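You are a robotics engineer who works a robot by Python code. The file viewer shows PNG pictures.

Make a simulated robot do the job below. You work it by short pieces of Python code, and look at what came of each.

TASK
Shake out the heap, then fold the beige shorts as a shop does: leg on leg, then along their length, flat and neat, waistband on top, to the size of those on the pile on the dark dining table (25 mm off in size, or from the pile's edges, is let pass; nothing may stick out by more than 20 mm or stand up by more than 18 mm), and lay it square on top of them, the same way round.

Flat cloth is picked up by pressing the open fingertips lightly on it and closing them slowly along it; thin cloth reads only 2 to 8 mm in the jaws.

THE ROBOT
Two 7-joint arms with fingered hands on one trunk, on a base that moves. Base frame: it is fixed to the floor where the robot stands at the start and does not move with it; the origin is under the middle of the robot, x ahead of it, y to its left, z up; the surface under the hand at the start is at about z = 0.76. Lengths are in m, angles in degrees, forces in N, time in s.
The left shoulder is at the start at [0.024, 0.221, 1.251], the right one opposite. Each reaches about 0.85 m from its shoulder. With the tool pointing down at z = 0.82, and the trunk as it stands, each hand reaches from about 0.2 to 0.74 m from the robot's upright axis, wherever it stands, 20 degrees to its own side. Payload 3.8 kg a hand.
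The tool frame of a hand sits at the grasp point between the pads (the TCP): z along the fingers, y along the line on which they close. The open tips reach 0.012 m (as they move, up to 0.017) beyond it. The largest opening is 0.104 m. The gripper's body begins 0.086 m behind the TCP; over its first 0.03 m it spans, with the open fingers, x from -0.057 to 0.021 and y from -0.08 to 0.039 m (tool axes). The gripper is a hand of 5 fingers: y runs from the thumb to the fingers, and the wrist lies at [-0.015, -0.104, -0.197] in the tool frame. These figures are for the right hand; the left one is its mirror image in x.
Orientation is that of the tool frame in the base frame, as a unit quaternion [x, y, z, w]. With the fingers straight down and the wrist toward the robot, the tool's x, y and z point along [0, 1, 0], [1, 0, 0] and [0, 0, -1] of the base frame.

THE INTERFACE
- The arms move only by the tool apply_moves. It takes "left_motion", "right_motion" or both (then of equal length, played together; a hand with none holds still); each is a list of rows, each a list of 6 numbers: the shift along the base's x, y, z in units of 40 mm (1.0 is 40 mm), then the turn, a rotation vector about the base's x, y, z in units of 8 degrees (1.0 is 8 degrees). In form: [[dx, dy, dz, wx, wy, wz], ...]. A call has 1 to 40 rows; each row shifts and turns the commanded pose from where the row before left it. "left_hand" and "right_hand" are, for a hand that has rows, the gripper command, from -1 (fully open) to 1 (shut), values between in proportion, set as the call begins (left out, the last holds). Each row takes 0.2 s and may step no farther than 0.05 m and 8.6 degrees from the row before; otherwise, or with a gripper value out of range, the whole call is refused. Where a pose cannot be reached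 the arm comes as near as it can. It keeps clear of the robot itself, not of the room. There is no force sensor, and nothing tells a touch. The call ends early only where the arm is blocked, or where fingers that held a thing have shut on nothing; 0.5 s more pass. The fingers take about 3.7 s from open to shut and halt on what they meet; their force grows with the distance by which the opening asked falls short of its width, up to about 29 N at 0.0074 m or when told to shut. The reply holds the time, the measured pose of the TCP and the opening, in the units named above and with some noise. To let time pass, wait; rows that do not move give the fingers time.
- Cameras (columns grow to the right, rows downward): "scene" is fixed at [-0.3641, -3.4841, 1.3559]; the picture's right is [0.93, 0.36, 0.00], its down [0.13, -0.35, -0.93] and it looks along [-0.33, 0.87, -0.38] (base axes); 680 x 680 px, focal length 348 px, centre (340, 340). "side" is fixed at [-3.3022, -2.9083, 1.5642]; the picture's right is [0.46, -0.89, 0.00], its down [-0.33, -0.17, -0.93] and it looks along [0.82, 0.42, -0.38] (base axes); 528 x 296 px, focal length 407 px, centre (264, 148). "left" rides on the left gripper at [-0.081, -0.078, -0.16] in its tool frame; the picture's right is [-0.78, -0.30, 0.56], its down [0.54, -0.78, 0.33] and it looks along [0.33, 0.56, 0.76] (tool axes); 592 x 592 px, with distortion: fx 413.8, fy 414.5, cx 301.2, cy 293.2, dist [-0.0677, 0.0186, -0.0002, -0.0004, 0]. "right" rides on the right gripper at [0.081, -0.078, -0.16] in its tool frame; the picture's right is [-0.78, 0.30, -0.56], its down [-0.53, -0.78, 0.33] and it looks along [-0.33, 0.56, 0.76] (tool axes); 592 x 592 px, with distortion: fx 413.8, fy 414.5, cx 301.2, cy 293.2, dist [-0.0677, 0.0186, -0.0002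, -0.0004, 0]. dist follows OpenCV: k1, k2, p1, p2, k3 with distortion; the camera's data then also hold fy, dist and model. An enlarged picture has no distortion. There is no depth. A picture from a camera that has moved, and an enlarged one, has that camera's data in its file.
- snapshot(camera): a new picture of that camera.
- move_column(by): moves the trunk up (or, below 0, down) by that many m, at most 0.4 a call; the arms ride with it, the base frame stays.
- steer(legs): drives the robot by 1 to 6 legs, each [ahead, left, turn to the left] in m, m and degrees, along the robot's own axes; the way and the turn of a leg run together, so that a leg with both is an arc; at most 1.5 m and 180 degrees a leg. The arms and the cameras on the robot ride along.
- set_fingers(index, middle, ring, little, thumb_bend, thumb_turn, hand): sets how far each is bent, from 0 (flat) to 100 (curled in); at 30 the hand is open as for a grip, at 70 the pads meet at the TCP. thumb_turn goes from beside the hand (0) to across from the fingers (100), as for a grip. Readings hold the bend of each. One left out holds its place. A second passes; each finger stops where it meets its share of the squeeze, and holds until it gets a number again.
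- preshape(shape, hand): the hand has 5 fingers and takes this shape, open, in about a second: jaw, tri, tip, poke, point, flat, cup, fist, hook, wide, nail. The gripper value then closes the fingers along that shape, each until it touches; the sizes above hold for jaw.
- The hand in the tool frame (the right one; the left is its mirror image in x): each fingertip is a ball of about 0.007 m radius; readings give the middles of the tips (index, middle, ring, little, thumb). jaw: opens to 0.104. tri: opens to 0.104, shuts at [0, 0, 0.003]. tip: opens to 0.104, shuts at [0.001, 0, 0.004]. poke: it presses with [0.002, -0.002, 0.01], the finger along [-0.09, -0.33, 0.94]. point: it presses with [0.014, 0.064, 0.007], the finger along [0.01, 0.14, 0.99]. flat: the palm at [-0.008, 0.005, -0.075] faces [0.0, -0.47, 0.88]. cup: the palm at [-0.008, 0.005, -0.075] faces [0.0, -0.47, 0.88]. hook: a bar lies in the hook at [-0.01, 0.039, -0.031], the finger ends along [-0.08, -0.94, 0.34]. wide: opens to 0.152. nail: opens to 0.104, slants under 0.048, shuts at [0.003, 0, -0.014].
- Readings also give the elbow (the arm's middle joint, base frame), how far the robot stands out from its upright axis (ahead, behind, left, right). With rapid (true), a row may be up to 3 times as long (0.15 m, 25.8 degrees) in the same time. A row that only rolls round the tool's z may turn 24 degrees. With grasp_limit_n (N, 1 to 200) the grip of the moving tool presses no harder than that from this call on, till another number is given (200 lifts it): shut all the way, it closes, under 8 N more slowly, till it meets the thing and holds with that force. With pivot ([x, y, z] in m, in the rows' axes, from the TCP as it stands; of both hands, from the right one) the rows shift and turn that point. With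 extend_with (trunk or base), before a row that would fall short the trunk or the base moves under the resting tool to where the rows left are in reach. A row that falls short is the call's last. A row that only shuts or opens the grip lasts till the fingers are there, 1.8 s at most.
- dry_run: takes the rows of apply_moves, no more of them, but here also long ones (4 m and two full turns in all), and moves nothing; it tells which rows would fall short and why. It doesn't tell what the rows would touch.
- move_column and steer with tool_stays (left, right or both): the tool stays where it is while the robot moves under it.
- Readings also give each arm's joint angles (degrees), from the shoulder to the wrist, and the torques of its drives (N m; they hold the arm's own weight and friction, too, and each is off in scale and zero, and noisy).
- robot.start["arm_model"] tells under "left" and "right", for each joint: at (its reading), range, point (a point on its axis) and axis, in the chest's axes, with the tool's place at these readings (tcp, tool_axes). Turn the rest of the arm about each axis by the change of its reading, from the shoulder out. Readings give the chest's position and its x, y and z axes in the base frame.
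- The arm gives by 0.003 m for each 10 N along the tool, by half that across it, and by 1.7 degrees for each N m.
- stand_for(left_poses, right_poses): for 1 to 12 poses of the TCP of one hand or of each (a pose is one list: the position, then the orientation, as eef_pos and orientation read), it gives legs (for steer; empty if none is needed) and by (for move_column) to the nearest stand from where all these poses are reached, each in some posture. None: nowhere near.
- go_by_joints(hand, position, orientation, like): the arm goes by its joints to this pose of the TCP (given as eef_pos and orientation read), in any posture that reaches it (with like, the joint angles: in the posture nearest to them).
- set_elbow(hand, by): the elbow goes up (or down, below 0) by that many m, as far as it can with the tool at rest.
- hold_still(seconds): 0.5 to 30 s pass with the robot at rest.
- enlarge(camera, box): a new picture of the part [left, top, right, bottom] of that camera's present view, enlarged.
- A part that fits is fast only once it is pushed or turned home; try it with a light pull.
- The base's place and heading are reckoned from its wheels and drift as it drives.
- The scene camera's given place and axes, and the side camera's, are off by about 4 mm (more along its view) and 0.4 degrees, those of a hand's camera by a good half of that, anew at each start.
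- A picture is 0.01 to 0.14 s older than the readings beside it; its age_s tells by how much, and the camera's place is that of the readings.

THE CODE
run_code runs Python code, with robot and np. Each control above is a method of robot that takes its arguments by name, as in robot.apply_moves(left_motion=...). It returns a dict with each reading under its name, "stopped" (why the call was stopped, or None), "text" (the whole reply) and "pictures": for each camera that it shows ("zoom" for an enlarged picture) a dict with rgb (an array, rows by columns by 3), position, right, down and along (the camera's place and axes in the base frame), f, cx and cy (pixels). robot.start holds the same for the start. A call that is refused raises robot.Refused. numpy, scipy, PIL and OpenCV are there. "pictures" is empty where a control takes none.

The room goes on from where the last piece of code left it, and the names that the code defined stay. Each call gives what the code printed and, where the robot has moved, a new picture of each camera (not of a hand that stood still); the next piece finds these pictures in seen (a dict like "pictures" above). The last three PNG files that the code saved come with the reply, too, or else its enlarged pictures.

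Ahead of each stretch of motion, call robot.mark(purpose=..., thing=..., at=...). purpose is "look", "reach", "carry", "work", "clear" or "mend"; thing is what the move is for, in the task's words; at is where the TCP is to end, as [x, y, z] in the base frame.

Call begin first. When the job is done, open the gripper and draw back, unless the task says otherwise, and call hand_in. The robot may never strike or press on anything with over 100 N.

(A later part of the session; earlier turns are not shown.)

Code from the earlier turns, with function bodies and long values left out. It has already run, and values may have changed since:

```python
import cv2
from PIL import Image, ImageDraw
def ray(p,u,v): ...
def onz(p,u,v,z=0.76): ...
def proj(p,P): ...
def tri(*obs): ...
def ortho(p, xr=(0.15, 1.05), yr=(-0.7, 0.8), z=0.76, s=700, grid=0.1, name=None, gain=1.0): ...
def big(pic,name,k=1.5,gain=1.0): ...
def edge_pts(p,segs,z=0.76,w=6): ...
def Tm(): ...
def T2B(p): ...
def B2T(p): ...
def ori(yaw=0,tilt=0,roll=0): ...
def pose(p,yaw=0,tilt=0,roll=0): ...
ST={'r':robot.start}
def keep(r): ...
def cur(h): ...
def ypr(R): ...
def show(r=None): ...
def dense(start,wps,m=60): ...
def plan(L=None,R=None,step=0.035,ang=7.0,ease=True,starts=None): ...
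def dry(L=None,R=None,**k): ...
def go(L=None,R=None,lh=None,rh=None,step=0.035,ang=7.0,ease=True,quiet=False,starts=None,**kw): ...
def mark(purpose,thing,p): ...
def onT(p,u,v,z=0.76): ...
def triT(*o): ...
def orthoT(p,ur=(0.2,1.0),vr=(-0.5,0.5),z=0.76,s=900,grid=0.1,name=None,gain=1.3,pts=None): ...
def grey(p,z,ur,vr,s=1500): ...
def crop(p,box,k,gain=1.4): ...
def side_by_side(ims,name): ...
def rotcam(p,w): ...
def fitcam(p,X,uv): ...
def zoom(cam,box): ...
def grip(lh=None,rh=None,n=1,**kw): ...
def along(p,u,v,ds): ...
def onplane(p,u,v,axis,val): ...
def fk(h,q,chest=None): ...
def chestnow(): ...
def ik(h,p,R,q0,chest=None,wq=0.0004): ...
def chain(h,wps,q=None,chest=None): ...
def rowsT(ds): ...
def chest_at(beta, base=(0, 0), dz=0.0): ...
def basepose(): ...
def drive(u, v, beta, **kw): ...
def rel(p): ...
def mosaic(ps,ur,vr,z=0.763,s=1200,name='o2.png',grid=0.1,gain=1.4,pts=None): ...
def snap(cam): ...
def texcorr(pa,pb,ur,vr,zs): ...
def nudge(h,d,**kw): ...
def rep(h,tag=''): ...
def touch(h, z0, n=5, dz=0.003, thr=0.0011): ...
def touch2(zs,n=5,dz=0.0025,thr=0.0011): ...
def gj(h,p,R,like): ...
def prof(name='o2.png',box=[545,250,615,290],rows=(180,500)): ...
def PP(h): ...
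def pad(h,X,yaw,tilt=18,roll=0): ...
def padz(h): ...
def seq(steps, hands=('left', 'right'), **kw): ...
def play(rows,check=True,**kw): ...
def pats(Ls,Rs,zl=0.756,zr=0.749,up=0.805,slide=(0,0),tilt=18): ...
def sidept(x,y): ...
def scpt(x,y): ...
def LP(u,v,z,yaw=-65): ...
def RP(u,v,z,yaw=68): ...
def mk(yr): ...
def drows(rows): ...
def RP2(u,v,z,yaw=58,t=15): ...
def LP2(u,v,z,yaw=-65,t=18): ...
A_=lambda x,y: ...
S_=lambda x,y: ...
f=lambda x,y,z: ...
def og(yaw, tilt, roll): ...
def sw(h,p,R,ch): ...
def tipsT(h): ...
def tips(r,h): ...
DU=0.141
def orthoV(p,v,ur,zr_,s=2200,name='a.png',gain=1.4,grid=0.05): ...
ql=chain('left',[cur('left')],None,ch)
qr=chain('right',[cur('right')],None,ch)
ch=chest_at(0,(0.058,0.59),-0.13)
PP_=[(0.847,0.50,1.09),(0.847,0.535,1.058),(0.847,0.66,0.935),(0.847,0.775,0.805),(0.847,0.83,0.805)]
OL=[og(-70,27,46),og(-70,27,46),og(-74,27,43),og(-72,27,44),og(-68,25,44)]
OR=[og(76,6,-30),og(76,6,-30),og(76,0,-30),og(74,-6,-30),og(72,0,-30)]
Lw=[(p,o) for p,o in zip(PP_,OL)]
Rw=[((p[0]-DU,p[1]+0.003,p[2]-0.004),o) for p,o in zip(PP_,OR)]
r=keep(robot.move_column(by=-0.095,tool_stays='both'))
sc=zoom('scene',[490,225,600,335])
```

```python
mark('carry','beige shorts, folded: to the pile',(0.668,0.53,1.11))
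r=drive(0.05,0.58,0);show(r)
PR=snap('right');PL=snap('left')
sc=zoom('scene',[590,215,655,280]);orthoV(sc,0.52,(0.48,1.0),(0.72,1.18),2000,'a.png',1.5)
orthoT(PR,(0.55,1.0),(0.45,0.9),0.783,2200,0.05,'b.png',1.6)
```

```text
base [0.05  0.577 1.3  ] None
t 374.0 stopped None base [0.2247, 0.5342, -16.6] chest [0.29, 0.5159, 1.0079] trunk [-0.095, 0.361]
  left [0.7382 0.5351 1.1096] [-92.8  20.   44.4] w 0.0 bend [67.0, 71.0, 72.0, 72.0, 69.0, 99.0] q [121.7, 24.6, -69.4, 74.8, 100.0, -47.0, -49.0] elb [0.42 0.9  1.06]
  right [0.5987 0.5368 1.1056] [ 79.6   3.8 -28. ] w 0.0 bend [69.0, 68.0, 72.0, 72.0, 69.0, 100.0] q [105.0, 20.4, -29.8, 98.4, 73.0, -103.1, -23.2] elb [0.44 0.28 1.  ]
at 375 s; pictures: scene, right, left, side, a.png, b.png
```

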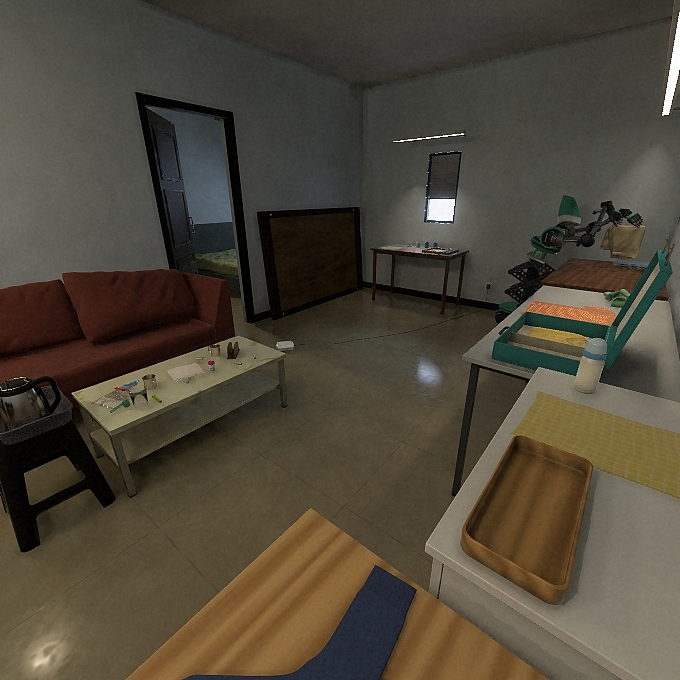

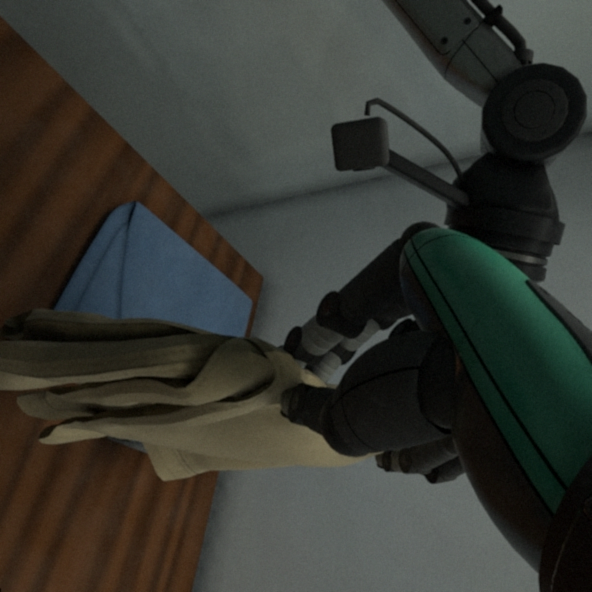

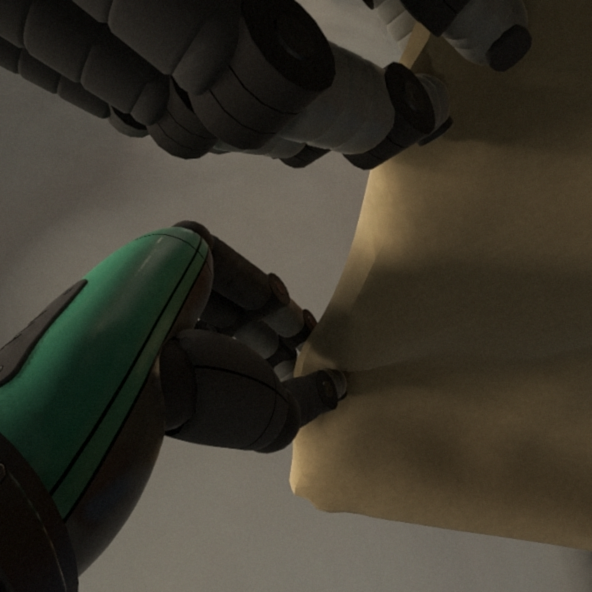

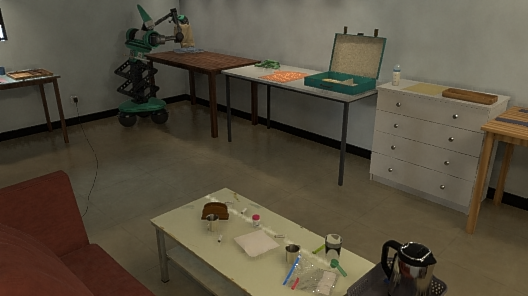

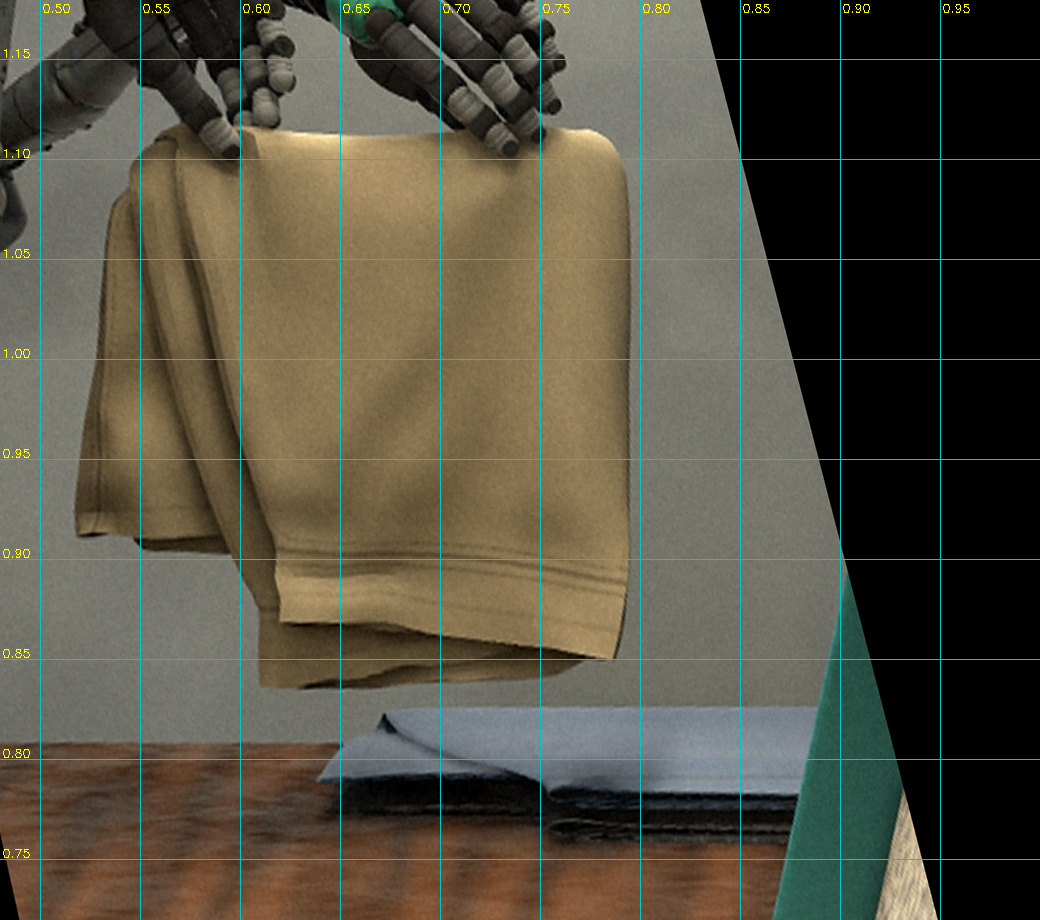

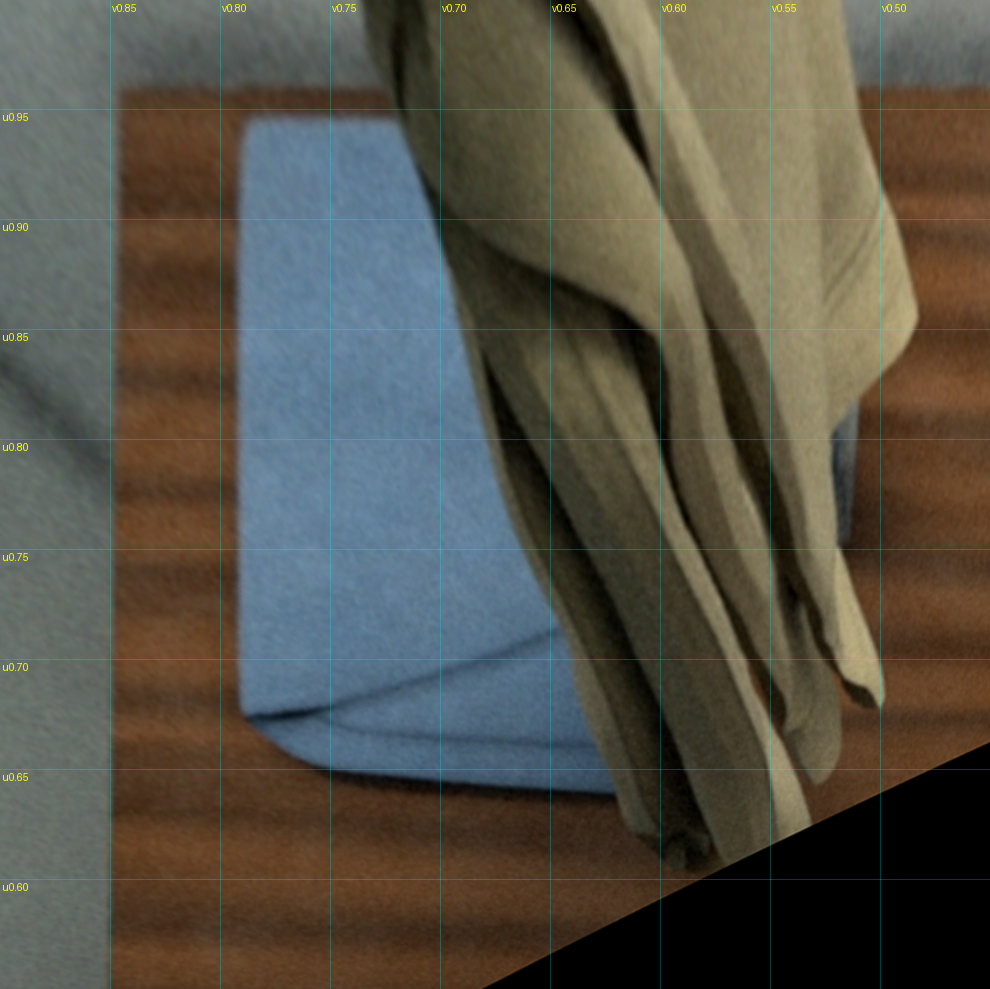

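```python
def both(P_,OL,OR,dv=0.003,dz=-0.004): return [(p,o) for p,o in zip(P_,OL)],[((p[0]-DU,p[1]+dv,p[2]+dz),o) for p,o in zip(P_,OR)]
P_=[(0.866,0.515,1.075),(0.866,0.545,1.040),(0.864,0.60,0.99),(0.861,0.68,0.912),(0.858,0.735,0.852),(0.857,0.768,0.812),(0.857,0.83,0.808)]
OL=[og(-70,27,47),og(-71,27,46),og(-74,27,44),og(-76,27,42),og(-76,28,42),og(-76,28,42),og(-70,26,43)]
OR=[og(77,5,-29),og(77,4,-29),og(77,2,-29),og(77,-2,-28),og(77,-6,-28),og(76,-9,-28),og(72,-2,-31)]
Lw,Rw=both(P_,OL,OR)
d=dry(Lw,Rw,step=0.025)
print([round(sw('left',p,R,chestnow()),3) for p,R in Lw],[round(sw('right',p,R,chestnow()),3) for p,R in Rw])
```

```text
dry 24 every row is in reach
left fingertips at the last pose, as now bent (base frame): [[1.067, 0.515, 0.805], [1.081, 0.522, 0.812], [1.09, 0.528, 0.826], [1.092, 0.531, 0.845], [1.069, 0.532, 0.8]]
right fingertips at the last pose, as now bent (base frame): [[0.935, 0.577, 0.797], [0.951, 0.57, 0.806], [0.956, 0.558, 0.819], [0.962, 0.557, 0.836], [0.934, 0.559, 0.805]]
[np.float64(0.618), np.float64(0.606), np.float64(0.597), np.float64(0.595), np.float64(0.6), np.float64(0.609), np.float64(0.6)] [np.float64(0.529), np.float64(0.518), np.float64(0.514), np.float64(0.532), np.float64(0.558), np.float64(0.583), np.float64(0.602)]
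at 377 s; pictures: scene, side
```

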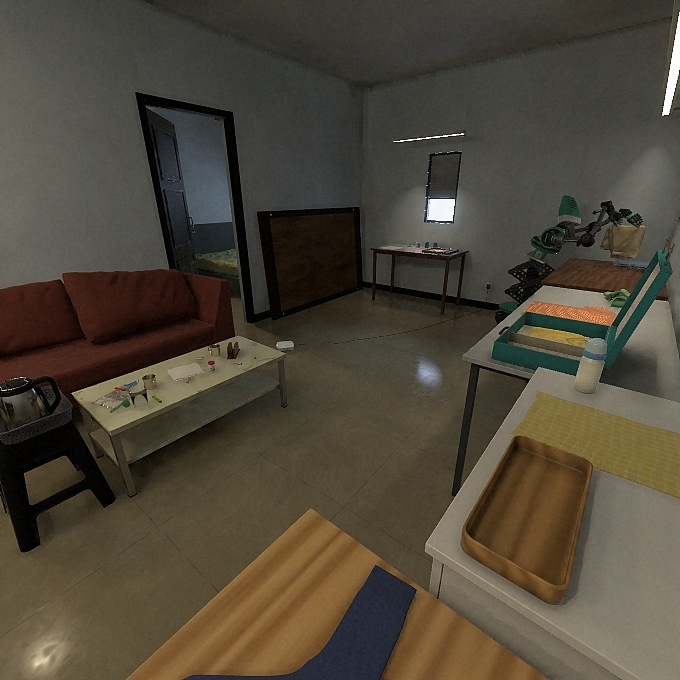

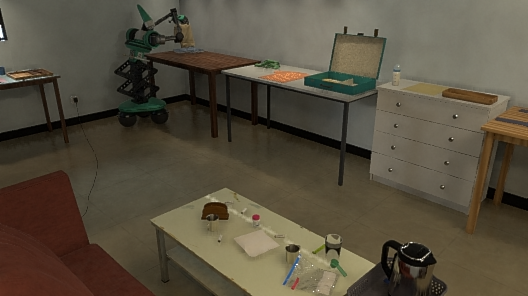

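```python
mark('carry','beige shorts, folded: onto the pile',(0.795,0.515,1.075))
r=go(Lw[:1],Rw[:1],step=0.02)
PR=snap('right')
sc=zoom('scene',[598,215,658,275]);orthoV(sc,0.52,(0.55,1.0),(0.72,1.14),2200,'a.png',1.5)
zs=zoom('side',[165,25,220,62]);big(zs,'b.png',2,1.5)
zr=zoom('right',[0,180,330,520]);big(zr,'c.png',1.7,1.8)
```

```text
t 379.7 stopped None base [0.2246, 0.5339, -16.6] chest [0.2897, 0.5149, 1.0074] trunk [-0.095, 0.361]
  left [0.8657 0.514  1.0749] [-90.5  17.9  50.1] w 0.0 bend [66.0, 71.0, 72.0, 72.0, 69.0, 99.0] q [120.8, -3.0, -61.8, 24.3, 103.2, -46.2, -83.3] elb [0.43 0.76 1.06]
  right [0.7239 0.5161 1.0716] [ 79.7   4.2 -29.2] w 0.0 bend [70.0, 67.0, 72.0, 72.0, 70.0, 100.0] q [106.3, 19.7, -35.7, 75.0, 70.4, -90.1, -43.1] elb [0.44 0.28 1.  ]
at 382 s; pictures: scene, right, left, side, a.png, b.png, c.png
```

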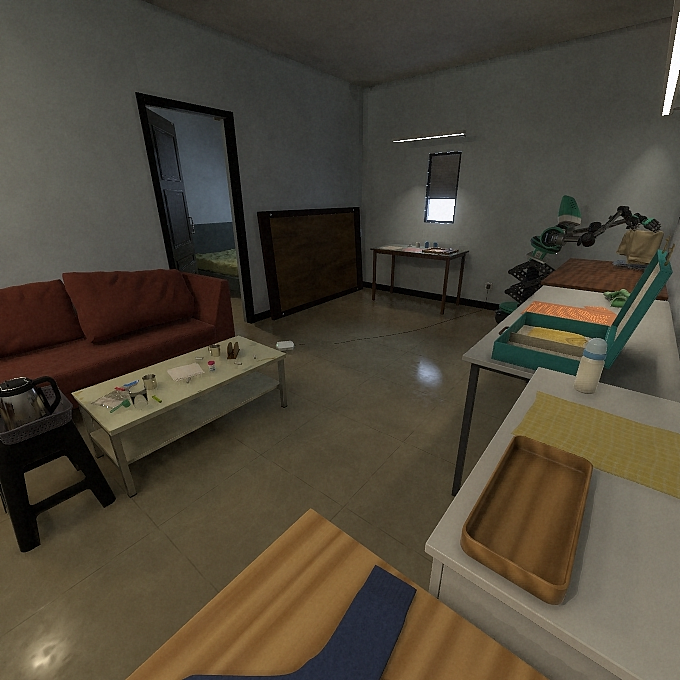

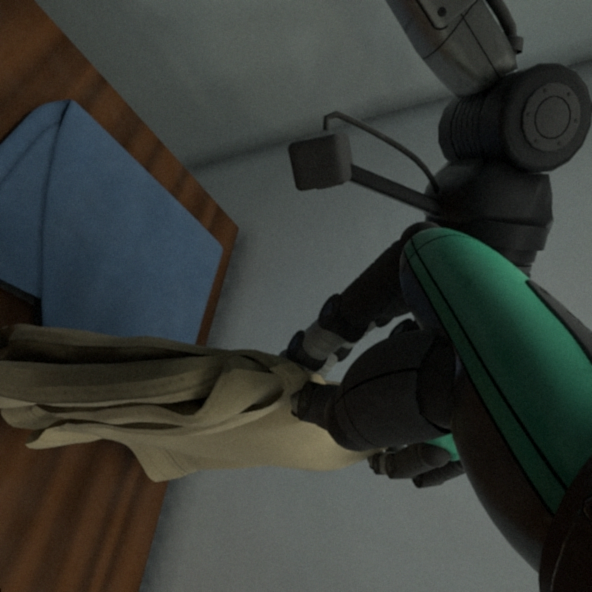

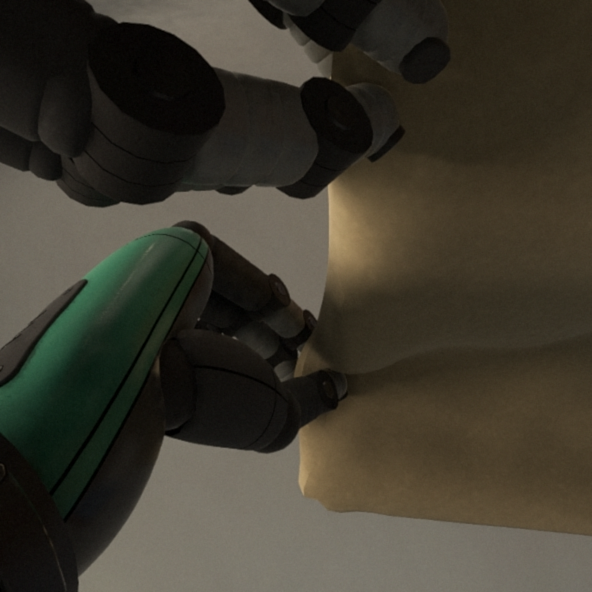

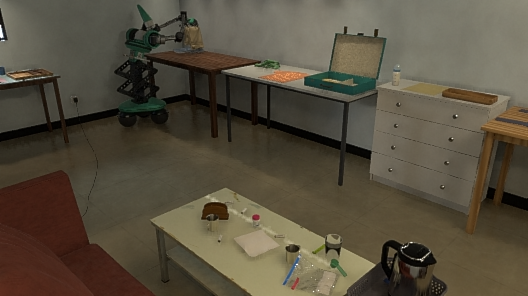

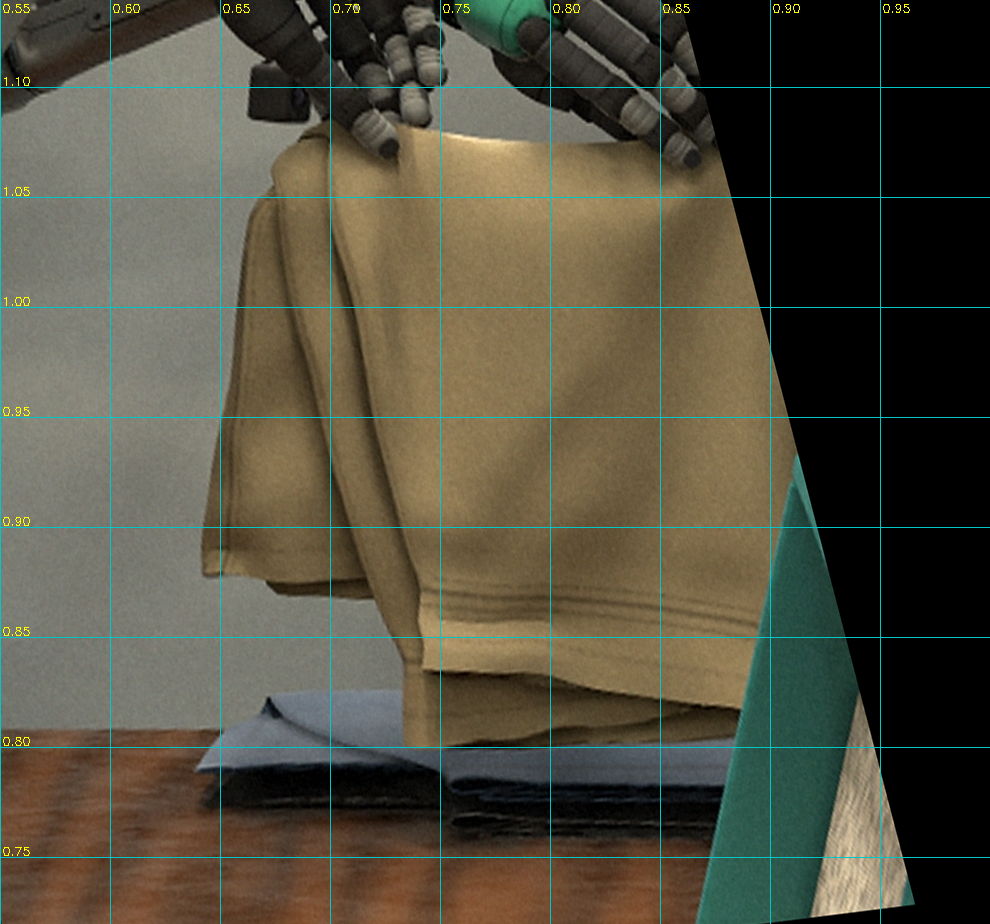

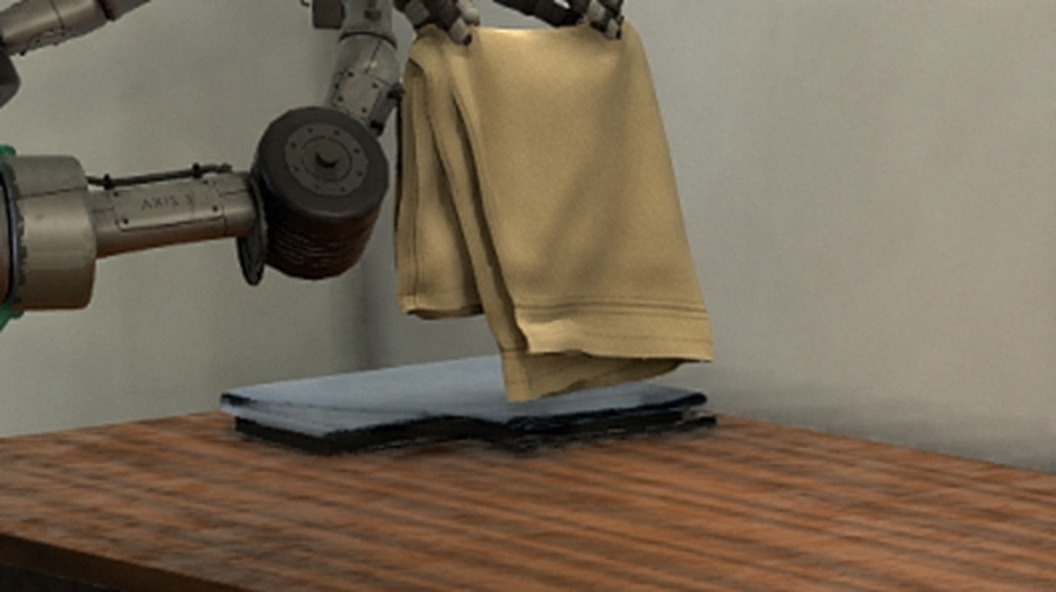

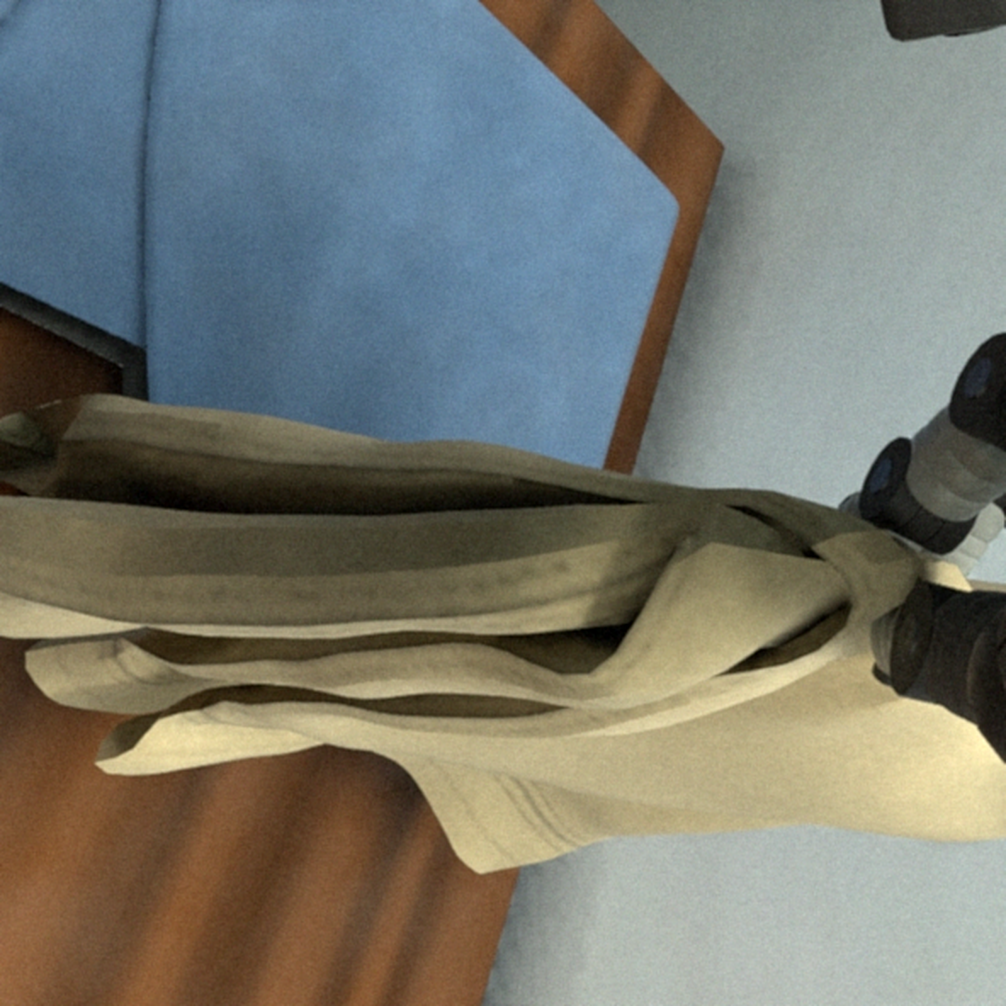

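```python
A_=lambda x,y:(zr,x/1.7,y/1.7);B_=lambda x,y:(zs,x/2,y/2)
def Sv(u,z,v=0.52):
    x,y=proj(sc,T2B((u,v,z)));return (sc,float(x),float(y))
print('near low',triT(A_(28,660),Sv(0.734,0.80)),triT(B_(508,402),Sv(0.734,0.80)))
print('near top',triT(A_(98,765),Sv(0.742,0.836)),triT(B_(530,352),Sv(0.742,0.836)))
print('far',triT(A_(482,872),B_(712,360)))
print('pile near waist',triT(B_(512,420),Sv(0.755,0.786)),'pile far waist (z .785)',onT(zs,706/2,395/2,0.785))
print('L index',triT(B_(612,33),Sv(0.864,1.068)),tipsT('left')[0])
orthoT(PR,(0.55,1.0),(0.45,0.9),0.785,2200,0.05,'b.png',1.6)
```

```text
near low (array([0.737 , 0.4932, 0.8056]), [0.0032, 0.0032]) (array([0.7341, 0.4886, 0.8045]), [0.0002, 0.0002])
near top (array([0.7446, 0.4708, 0.8444]), [0.0031, 0.0031]) (array([0.742 , 0.466 , 0.8435]), [0.0001, 0.0001])
far (array([0.9119, 0.4634, 0.8197]), [0.0009, 0.0009])
pile near waist (array([0.7551, 0.515 , 0.7863]), [0.0008, 0.0008]) pile far waist (z .785) [0.94141421 0.51246404 0.785     ]
L index (array([0.8635, 0.5013, 1.0697]), [0.0001, 0.0001]) [0.865 0.502 1.07 ]
at 382 s; pictures: b.png
```

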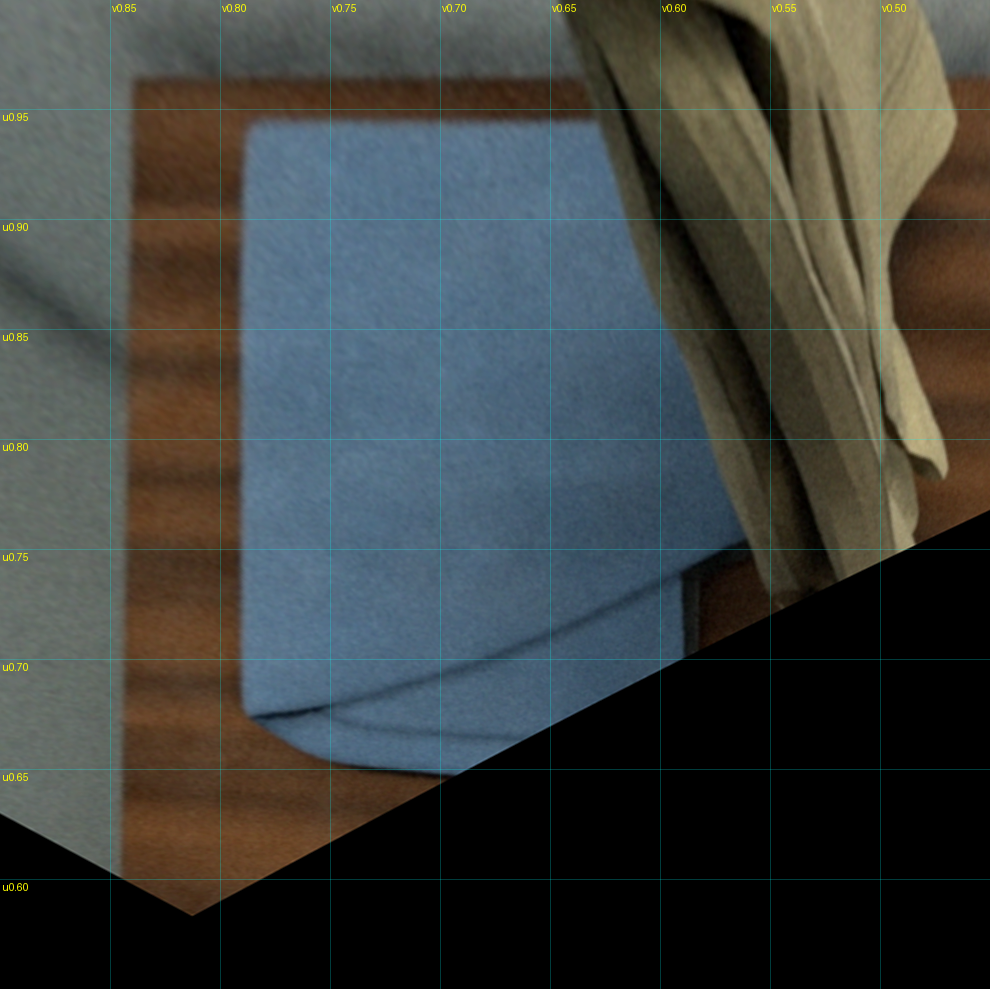

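```python
P_=[(0.870,0.543,1.052),(0.868,0.60,0.995),(0.863,0.68,0.915)]
OL=[og(-71,27,46),og(-74,27,44),og(-76,27,42)];OR=[og(77,4,-29),og(77,2,-29),og(77,-2,-28)]
offs=[(0.003,-0.010),(0.004,-0.009),(0.005,-0.007)]
Lw=[(p,o) for p,o in zip(P_,OL)];Rw=[((p[0]-DU,p[1]+f[0],p[2]+f[1]),o) for p,o,f in zip(P_,OR,offs)]
d=dry(Lw,Rw,step=0.016)
if 'every row' in d['text']:
    mark('carry','beige shorts, folded: lay it on the pile',(0.79,0.68,0.915))
    r=go(Lw,Rw,step=0.016)
    PR=snap('right')
    sc=zoom('scene',[606,235,656,275]);orthoV(sc,0.52,(0.58,0.95),(0.73,1.0),3000,'a.png',1.5)
    zs=zoom('side',[168,34,212,60]);big(zs,'b.png',2,1.5)
```

```text
dry 16 every row is in reach
left fingertips at the last pose, as now bent (base frame): [[1.025, 0.372, 0.912], [1.041, 0.377, 0.92], [1.051, 0.382, 0.934], [1.054, 0.385, 0.953], [1.031, 0.388, 0.907]]
right fingertips at the last pose, as now bent (base frame): [[0.896, 0.433, 0.903], [0.912, 0.432, 0.908], [0.919, 0.418, 0.922], [0.926, 0.417, 0.939], [0.901, 0.418, 0.91]]
t 385.7 stopped None base [0.2246, 0.5339, -16.6] chest [0.2892, 0.5155, 1.0084] trunk [-0.095, 0.361]
  left [0.8632 0.6806 0.9156] [-94.9  19.7  45.7] w 0.0 bend [67.0, 71.0, 72.0, 72.0, 69.0, 99.0] q [99.3, 23.0, -57.1, 44.6, 116.3, -52.7, -101.9] elb [0.43 0.9  0.96]
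  right [0.7215 0.6866 0.9085] [ 76.   -1.5 -27.9] w 0.0 bend [70.0, 67.0, 72.0, 72.0, 70.0, 100.0] q [95.8, 2.9, -52.3, 72.6, 51.9, -76.8, -28.6] elb [0.45 0.37 0.95]
at 386 s; pictures: scene, right, left, side, a.png, b.png
```

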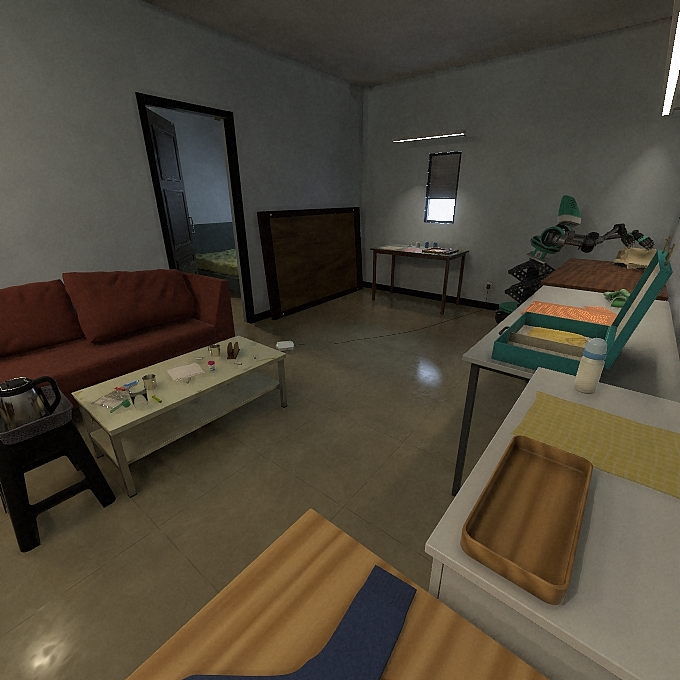

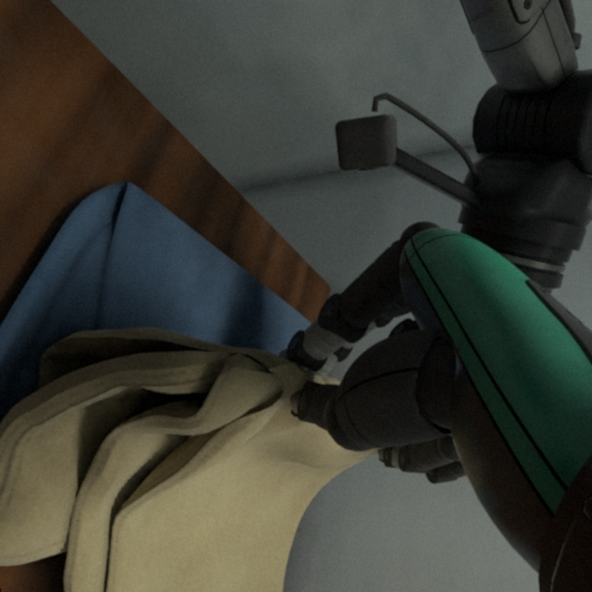

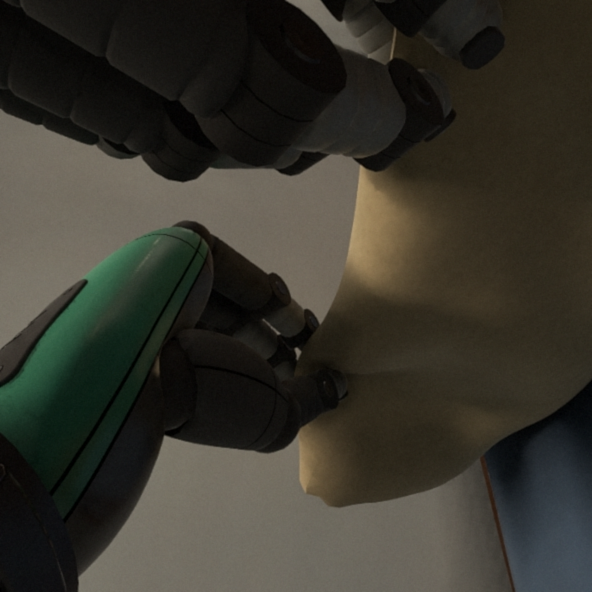

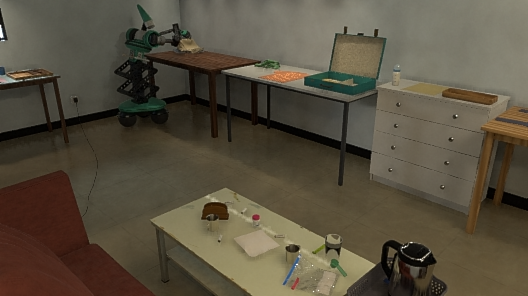

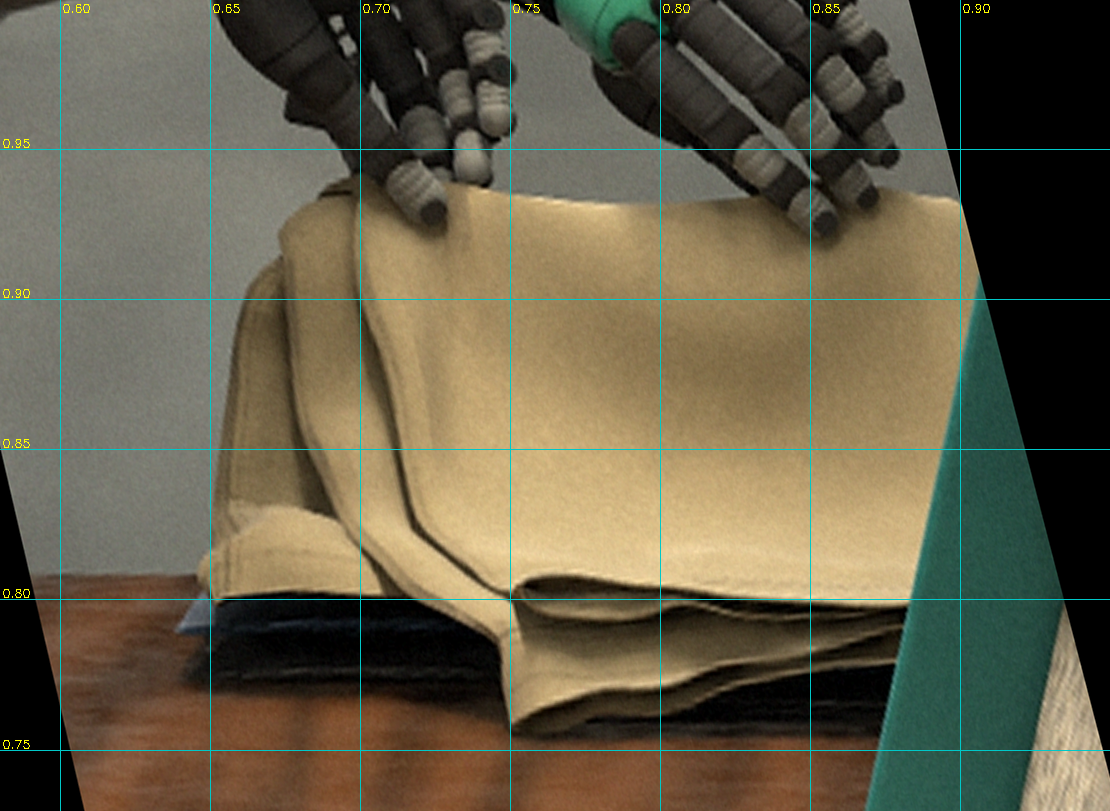

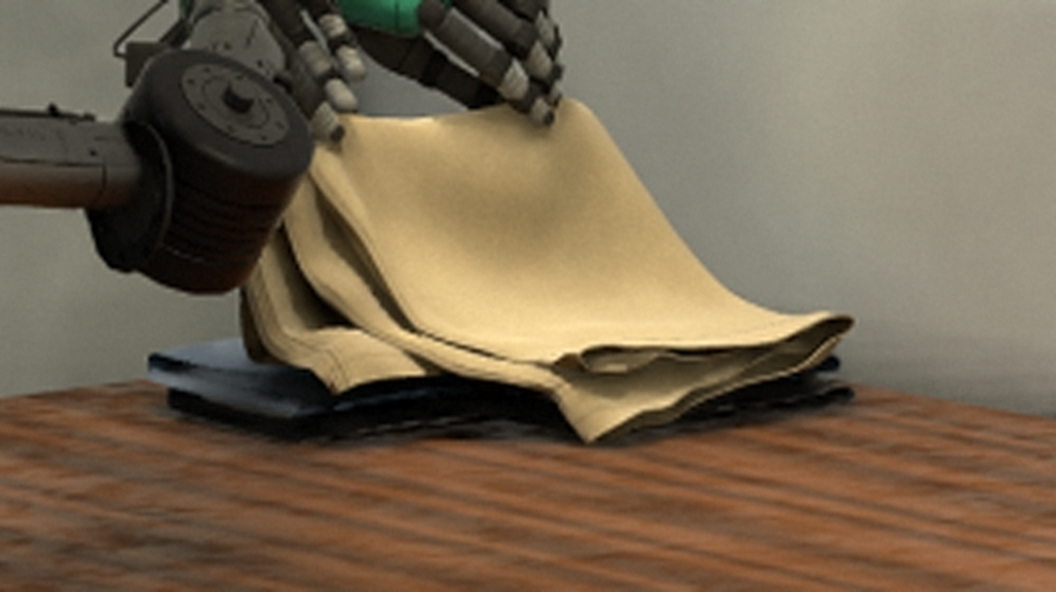

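```python
zr=zoom('right',[0,280,240,520]);big(zr,'a.png',1.8,2.6)
zs=zoom('side',[174,44,194,55]);big(zs,'b.png',2,1.8)
zl=zoom('left',[380,300,592,592]);big(zl,'c.png',1.5,2.6)
```

```text
at 386 s; pictures: a.png, b.png, c.png
```

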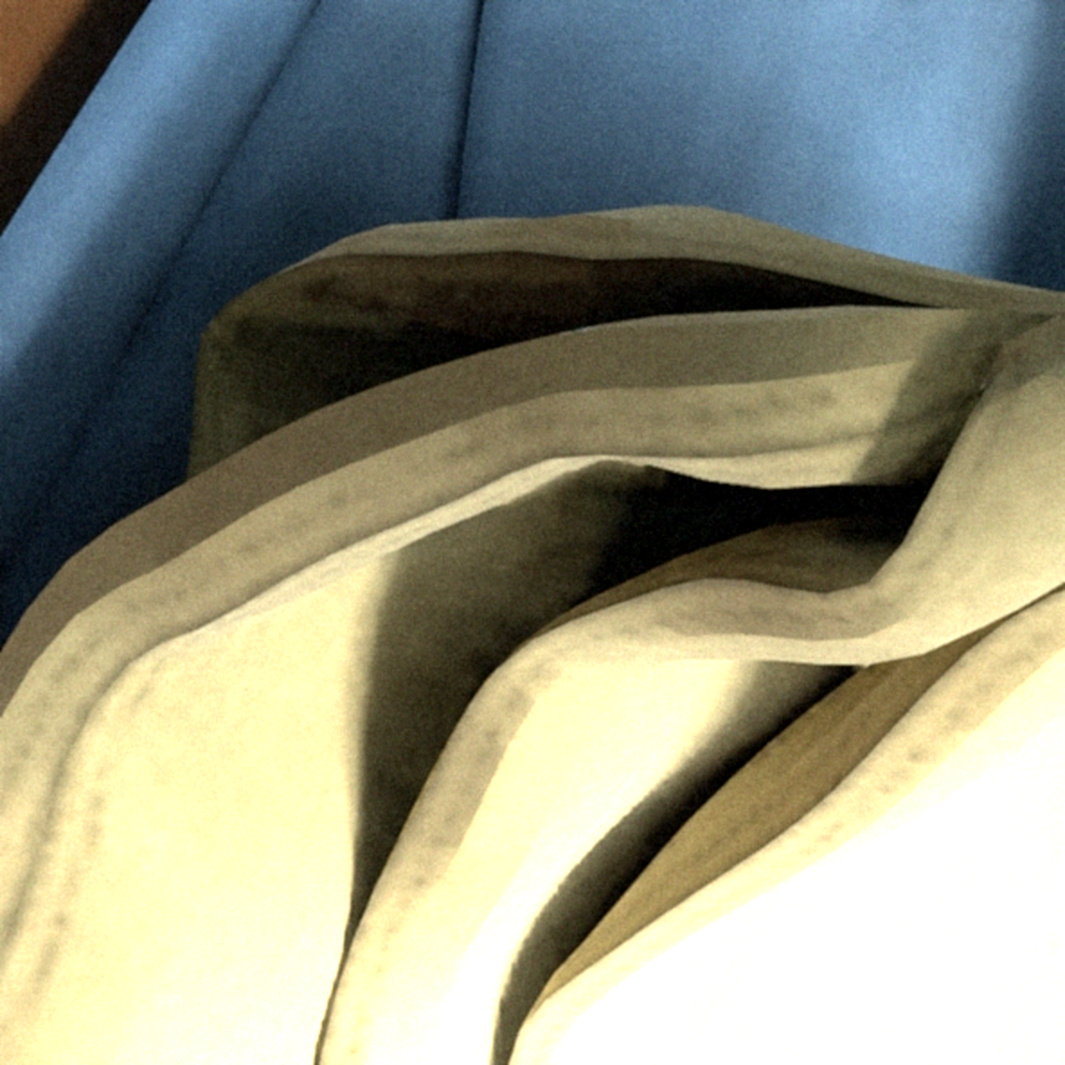

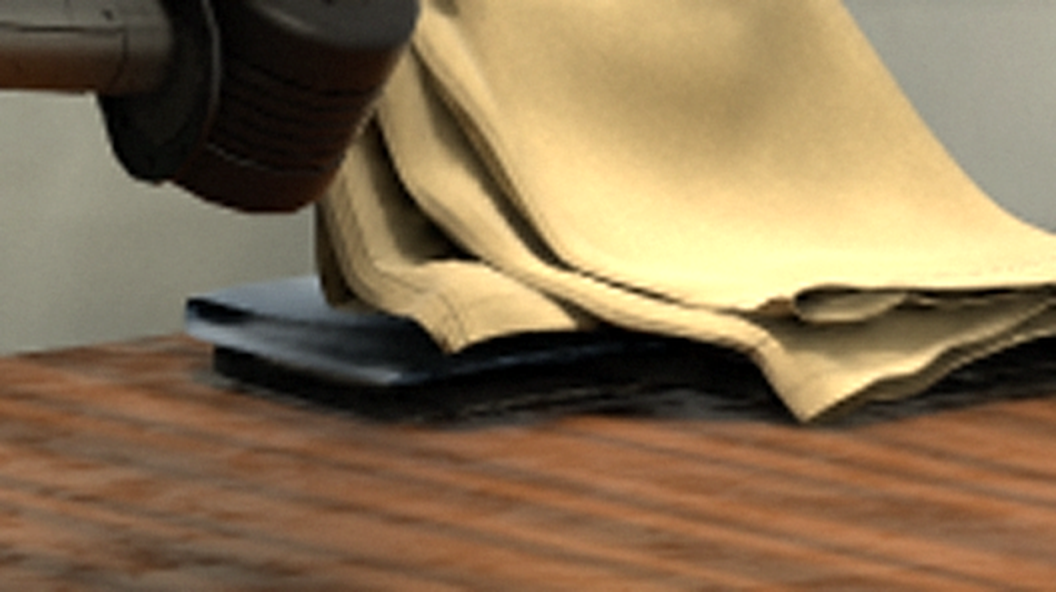

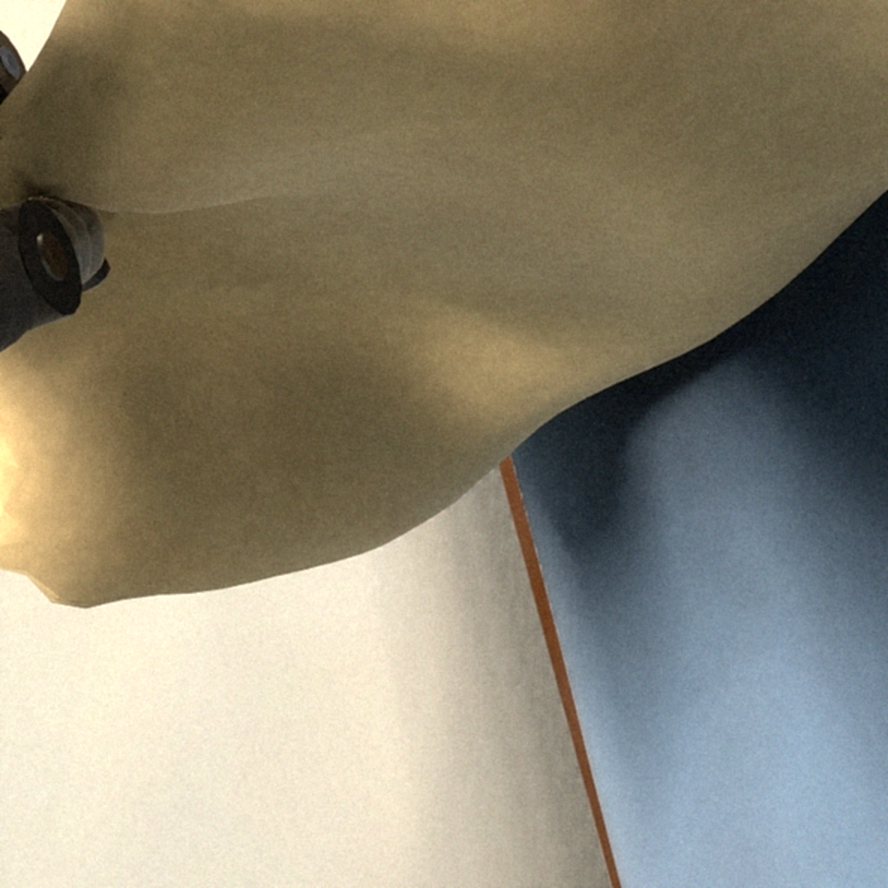

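```python
A_=lambda x,y:(zr,x/1.8,y/1.8);B_=lambda x,y:(zs,x/2,y/2)
print('inner hem corner',triT(B_(453,350),Sv(0.652,0.798)))
print('near low waist',triT(B_(806,420),Sv(0.751,0.757)))
print('near top waist',triT(B_(797,300),Sv(0.753,0.802)))
print('hump',triT(B_(450,262),Sv(0.672,0.831)))
for z in (0.786,0.795,0.805):print(z,onT(zr,210/1.8,330/1.8,z).round(3),onT(zr,190/1.8,478/1.8,z).round(3))
print('outer bend',triT(A_(215,325),B_(330,300)))
print(B2T(zr['position']))
zs2=zoom('side',[168,34,212,60]);print([onT(zs2,853/2,320/2,z).round(3) for z in (0.795,0.80,0.805,0.81)])
big(zoom('right',[0,380,212,592]),'a.png',1.5,2.2)
```

```text
inner hem corner (array([0.6512, 0.5763, 0.7908]), [0.0004, 0.0004])
near low waist (array([0.751 , 0.4867, 0.7626]), [0.0002, 0.0002])
near top waist (array([0.753 , 0.4901, 0.8074]), [0.0008, 0.0008])
hump (array([0.6711, 0.6036, 0.8201]), [0.0002, 0.0002])
0.786 [0.67  0.67  0.786] [0.675 0.653 0.786]
0.795 [0.666 0.669 0.795] [0.671 0.653 0.795]
0.805 [0.661 0.668 0.805] [0.666 0.653 0.805]
outer bend (array([0.6612, 0.6705, 0.8005]), [0.0023, 0.0023])
[0.5618284  0.64962727 1.0138    ]
[array([0.992, 0.565, 0.795]), array([0.971, 0.536, 0.8  ]), array([0.95 , 0.508, 0.805]), array([0.929, 0.48 , 0.81 ])]
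at 386 s; pictures: a.png
```

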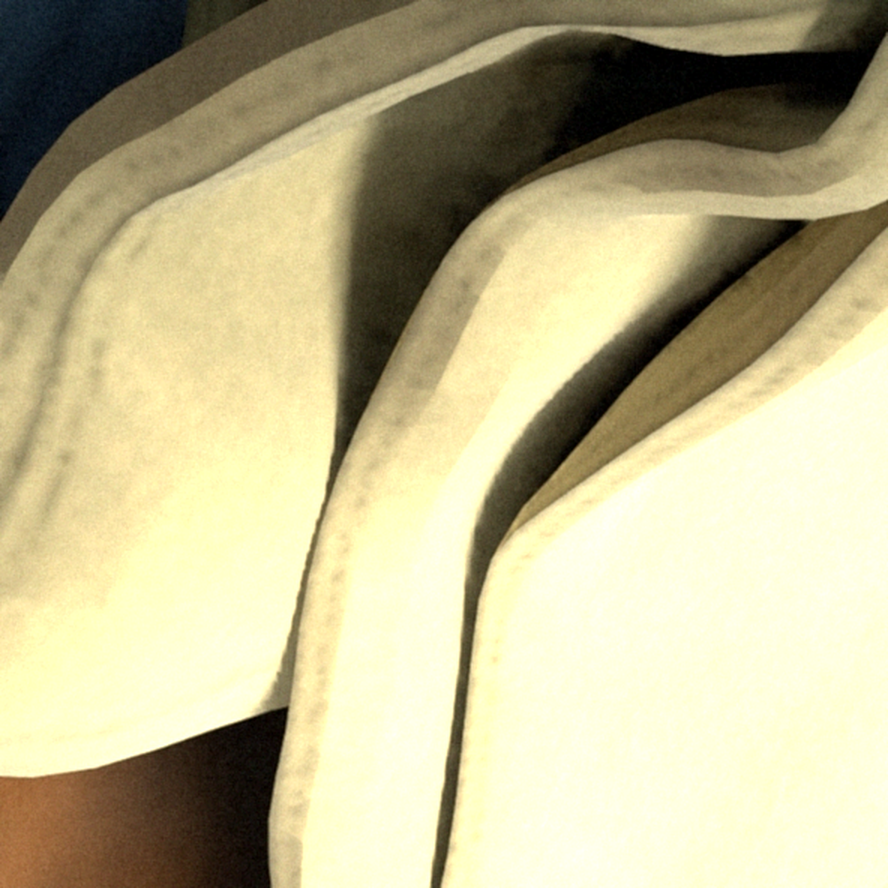

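```python
P_=[(0.860,0.735,0.868),(0.857,0.768,0.826)]
OL=[og(-77,28,41),og(-77,29,41)];OR=[og(77,-6,-28),og(76,-10,-28)]
offs=[(0.005,-0.006),(0.005,-0.005)]
Lw=[(p,o) for p,o in zip(P_,OL)];Rw=[((p[0]-DU,p[1]+f[0],p[2]+f[1]),o) for p,o,f in zip(P_,OR,offs)]
d=dry(Lw,Rw,step=0.014)
if 'every row' in d['text']:
    mark('carry','beige shorts, folded: lay it on the pile',(0.787,0.77,0.824))
    r=go(Lw,Rw,step=0.014)
    PR=snap('right')
    sc=zoom('scene',[606,240,656,275]);orthoV(sc,0.52,(0.58,0.95),(0.73,0.93),3000,'a.png',1.5)
    zs=zoom('side',[170,39,208,60]);big(zs,'b.png',2,1.5)
    orthoT(PR,(0.55,1.0),(0.45,0.9),0.79,2200,0.05,'c.png',1.8)
```

```text
dry 10 every row is in reach
left fingertips at the last pose, as now bent (base frame): [[1.045, 0.457, 0.823], [1.061, 0.463, 0.831], [1.072, 0.467, 0.843], [1.076, 0.47, 0.862], [1.051, 0.473, 0.817]]
right fingertips at the last pose, as now bent (base frame): [[0.917, 0.517, 0.815], [0.933, 0.514, 0.819], [0.94, 0.502, 0.834], [0.948, 0.502, 0.851], [0.922, 0.503, 0.824]]
t 388.6 stopped None base [0.2246, 0.5339, -16.6] chest [0.2891, 0.5153, 1.0084] trunk [-0.095, 0.361]
  left [0.8568 0.7678 0.8261] [-96.6  21.3  44.7] w 0.0 bend [66.0, 71.0, 72.0, 72.0, 69.0, 99.0] q [92.9, 24.0, -50.3, 29.8, 123.0, -63.7, -122.0] elb [0.42 0.9  0.93]
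  right [0.7163 0.7721 0.8212] [ 71.3  -9.  -28.5] w 0.0 bend [71.0, 67.0, 72.0, 72.0, 70.0, 100.0] q [109.1, -11.8, -84.8, 49.6, 66.2, -61.0, -16.2] elb [0.44 0.45 1.  ]
at 389 s; pictures: scene, right, left, side, a.png, b.png, c.png
```

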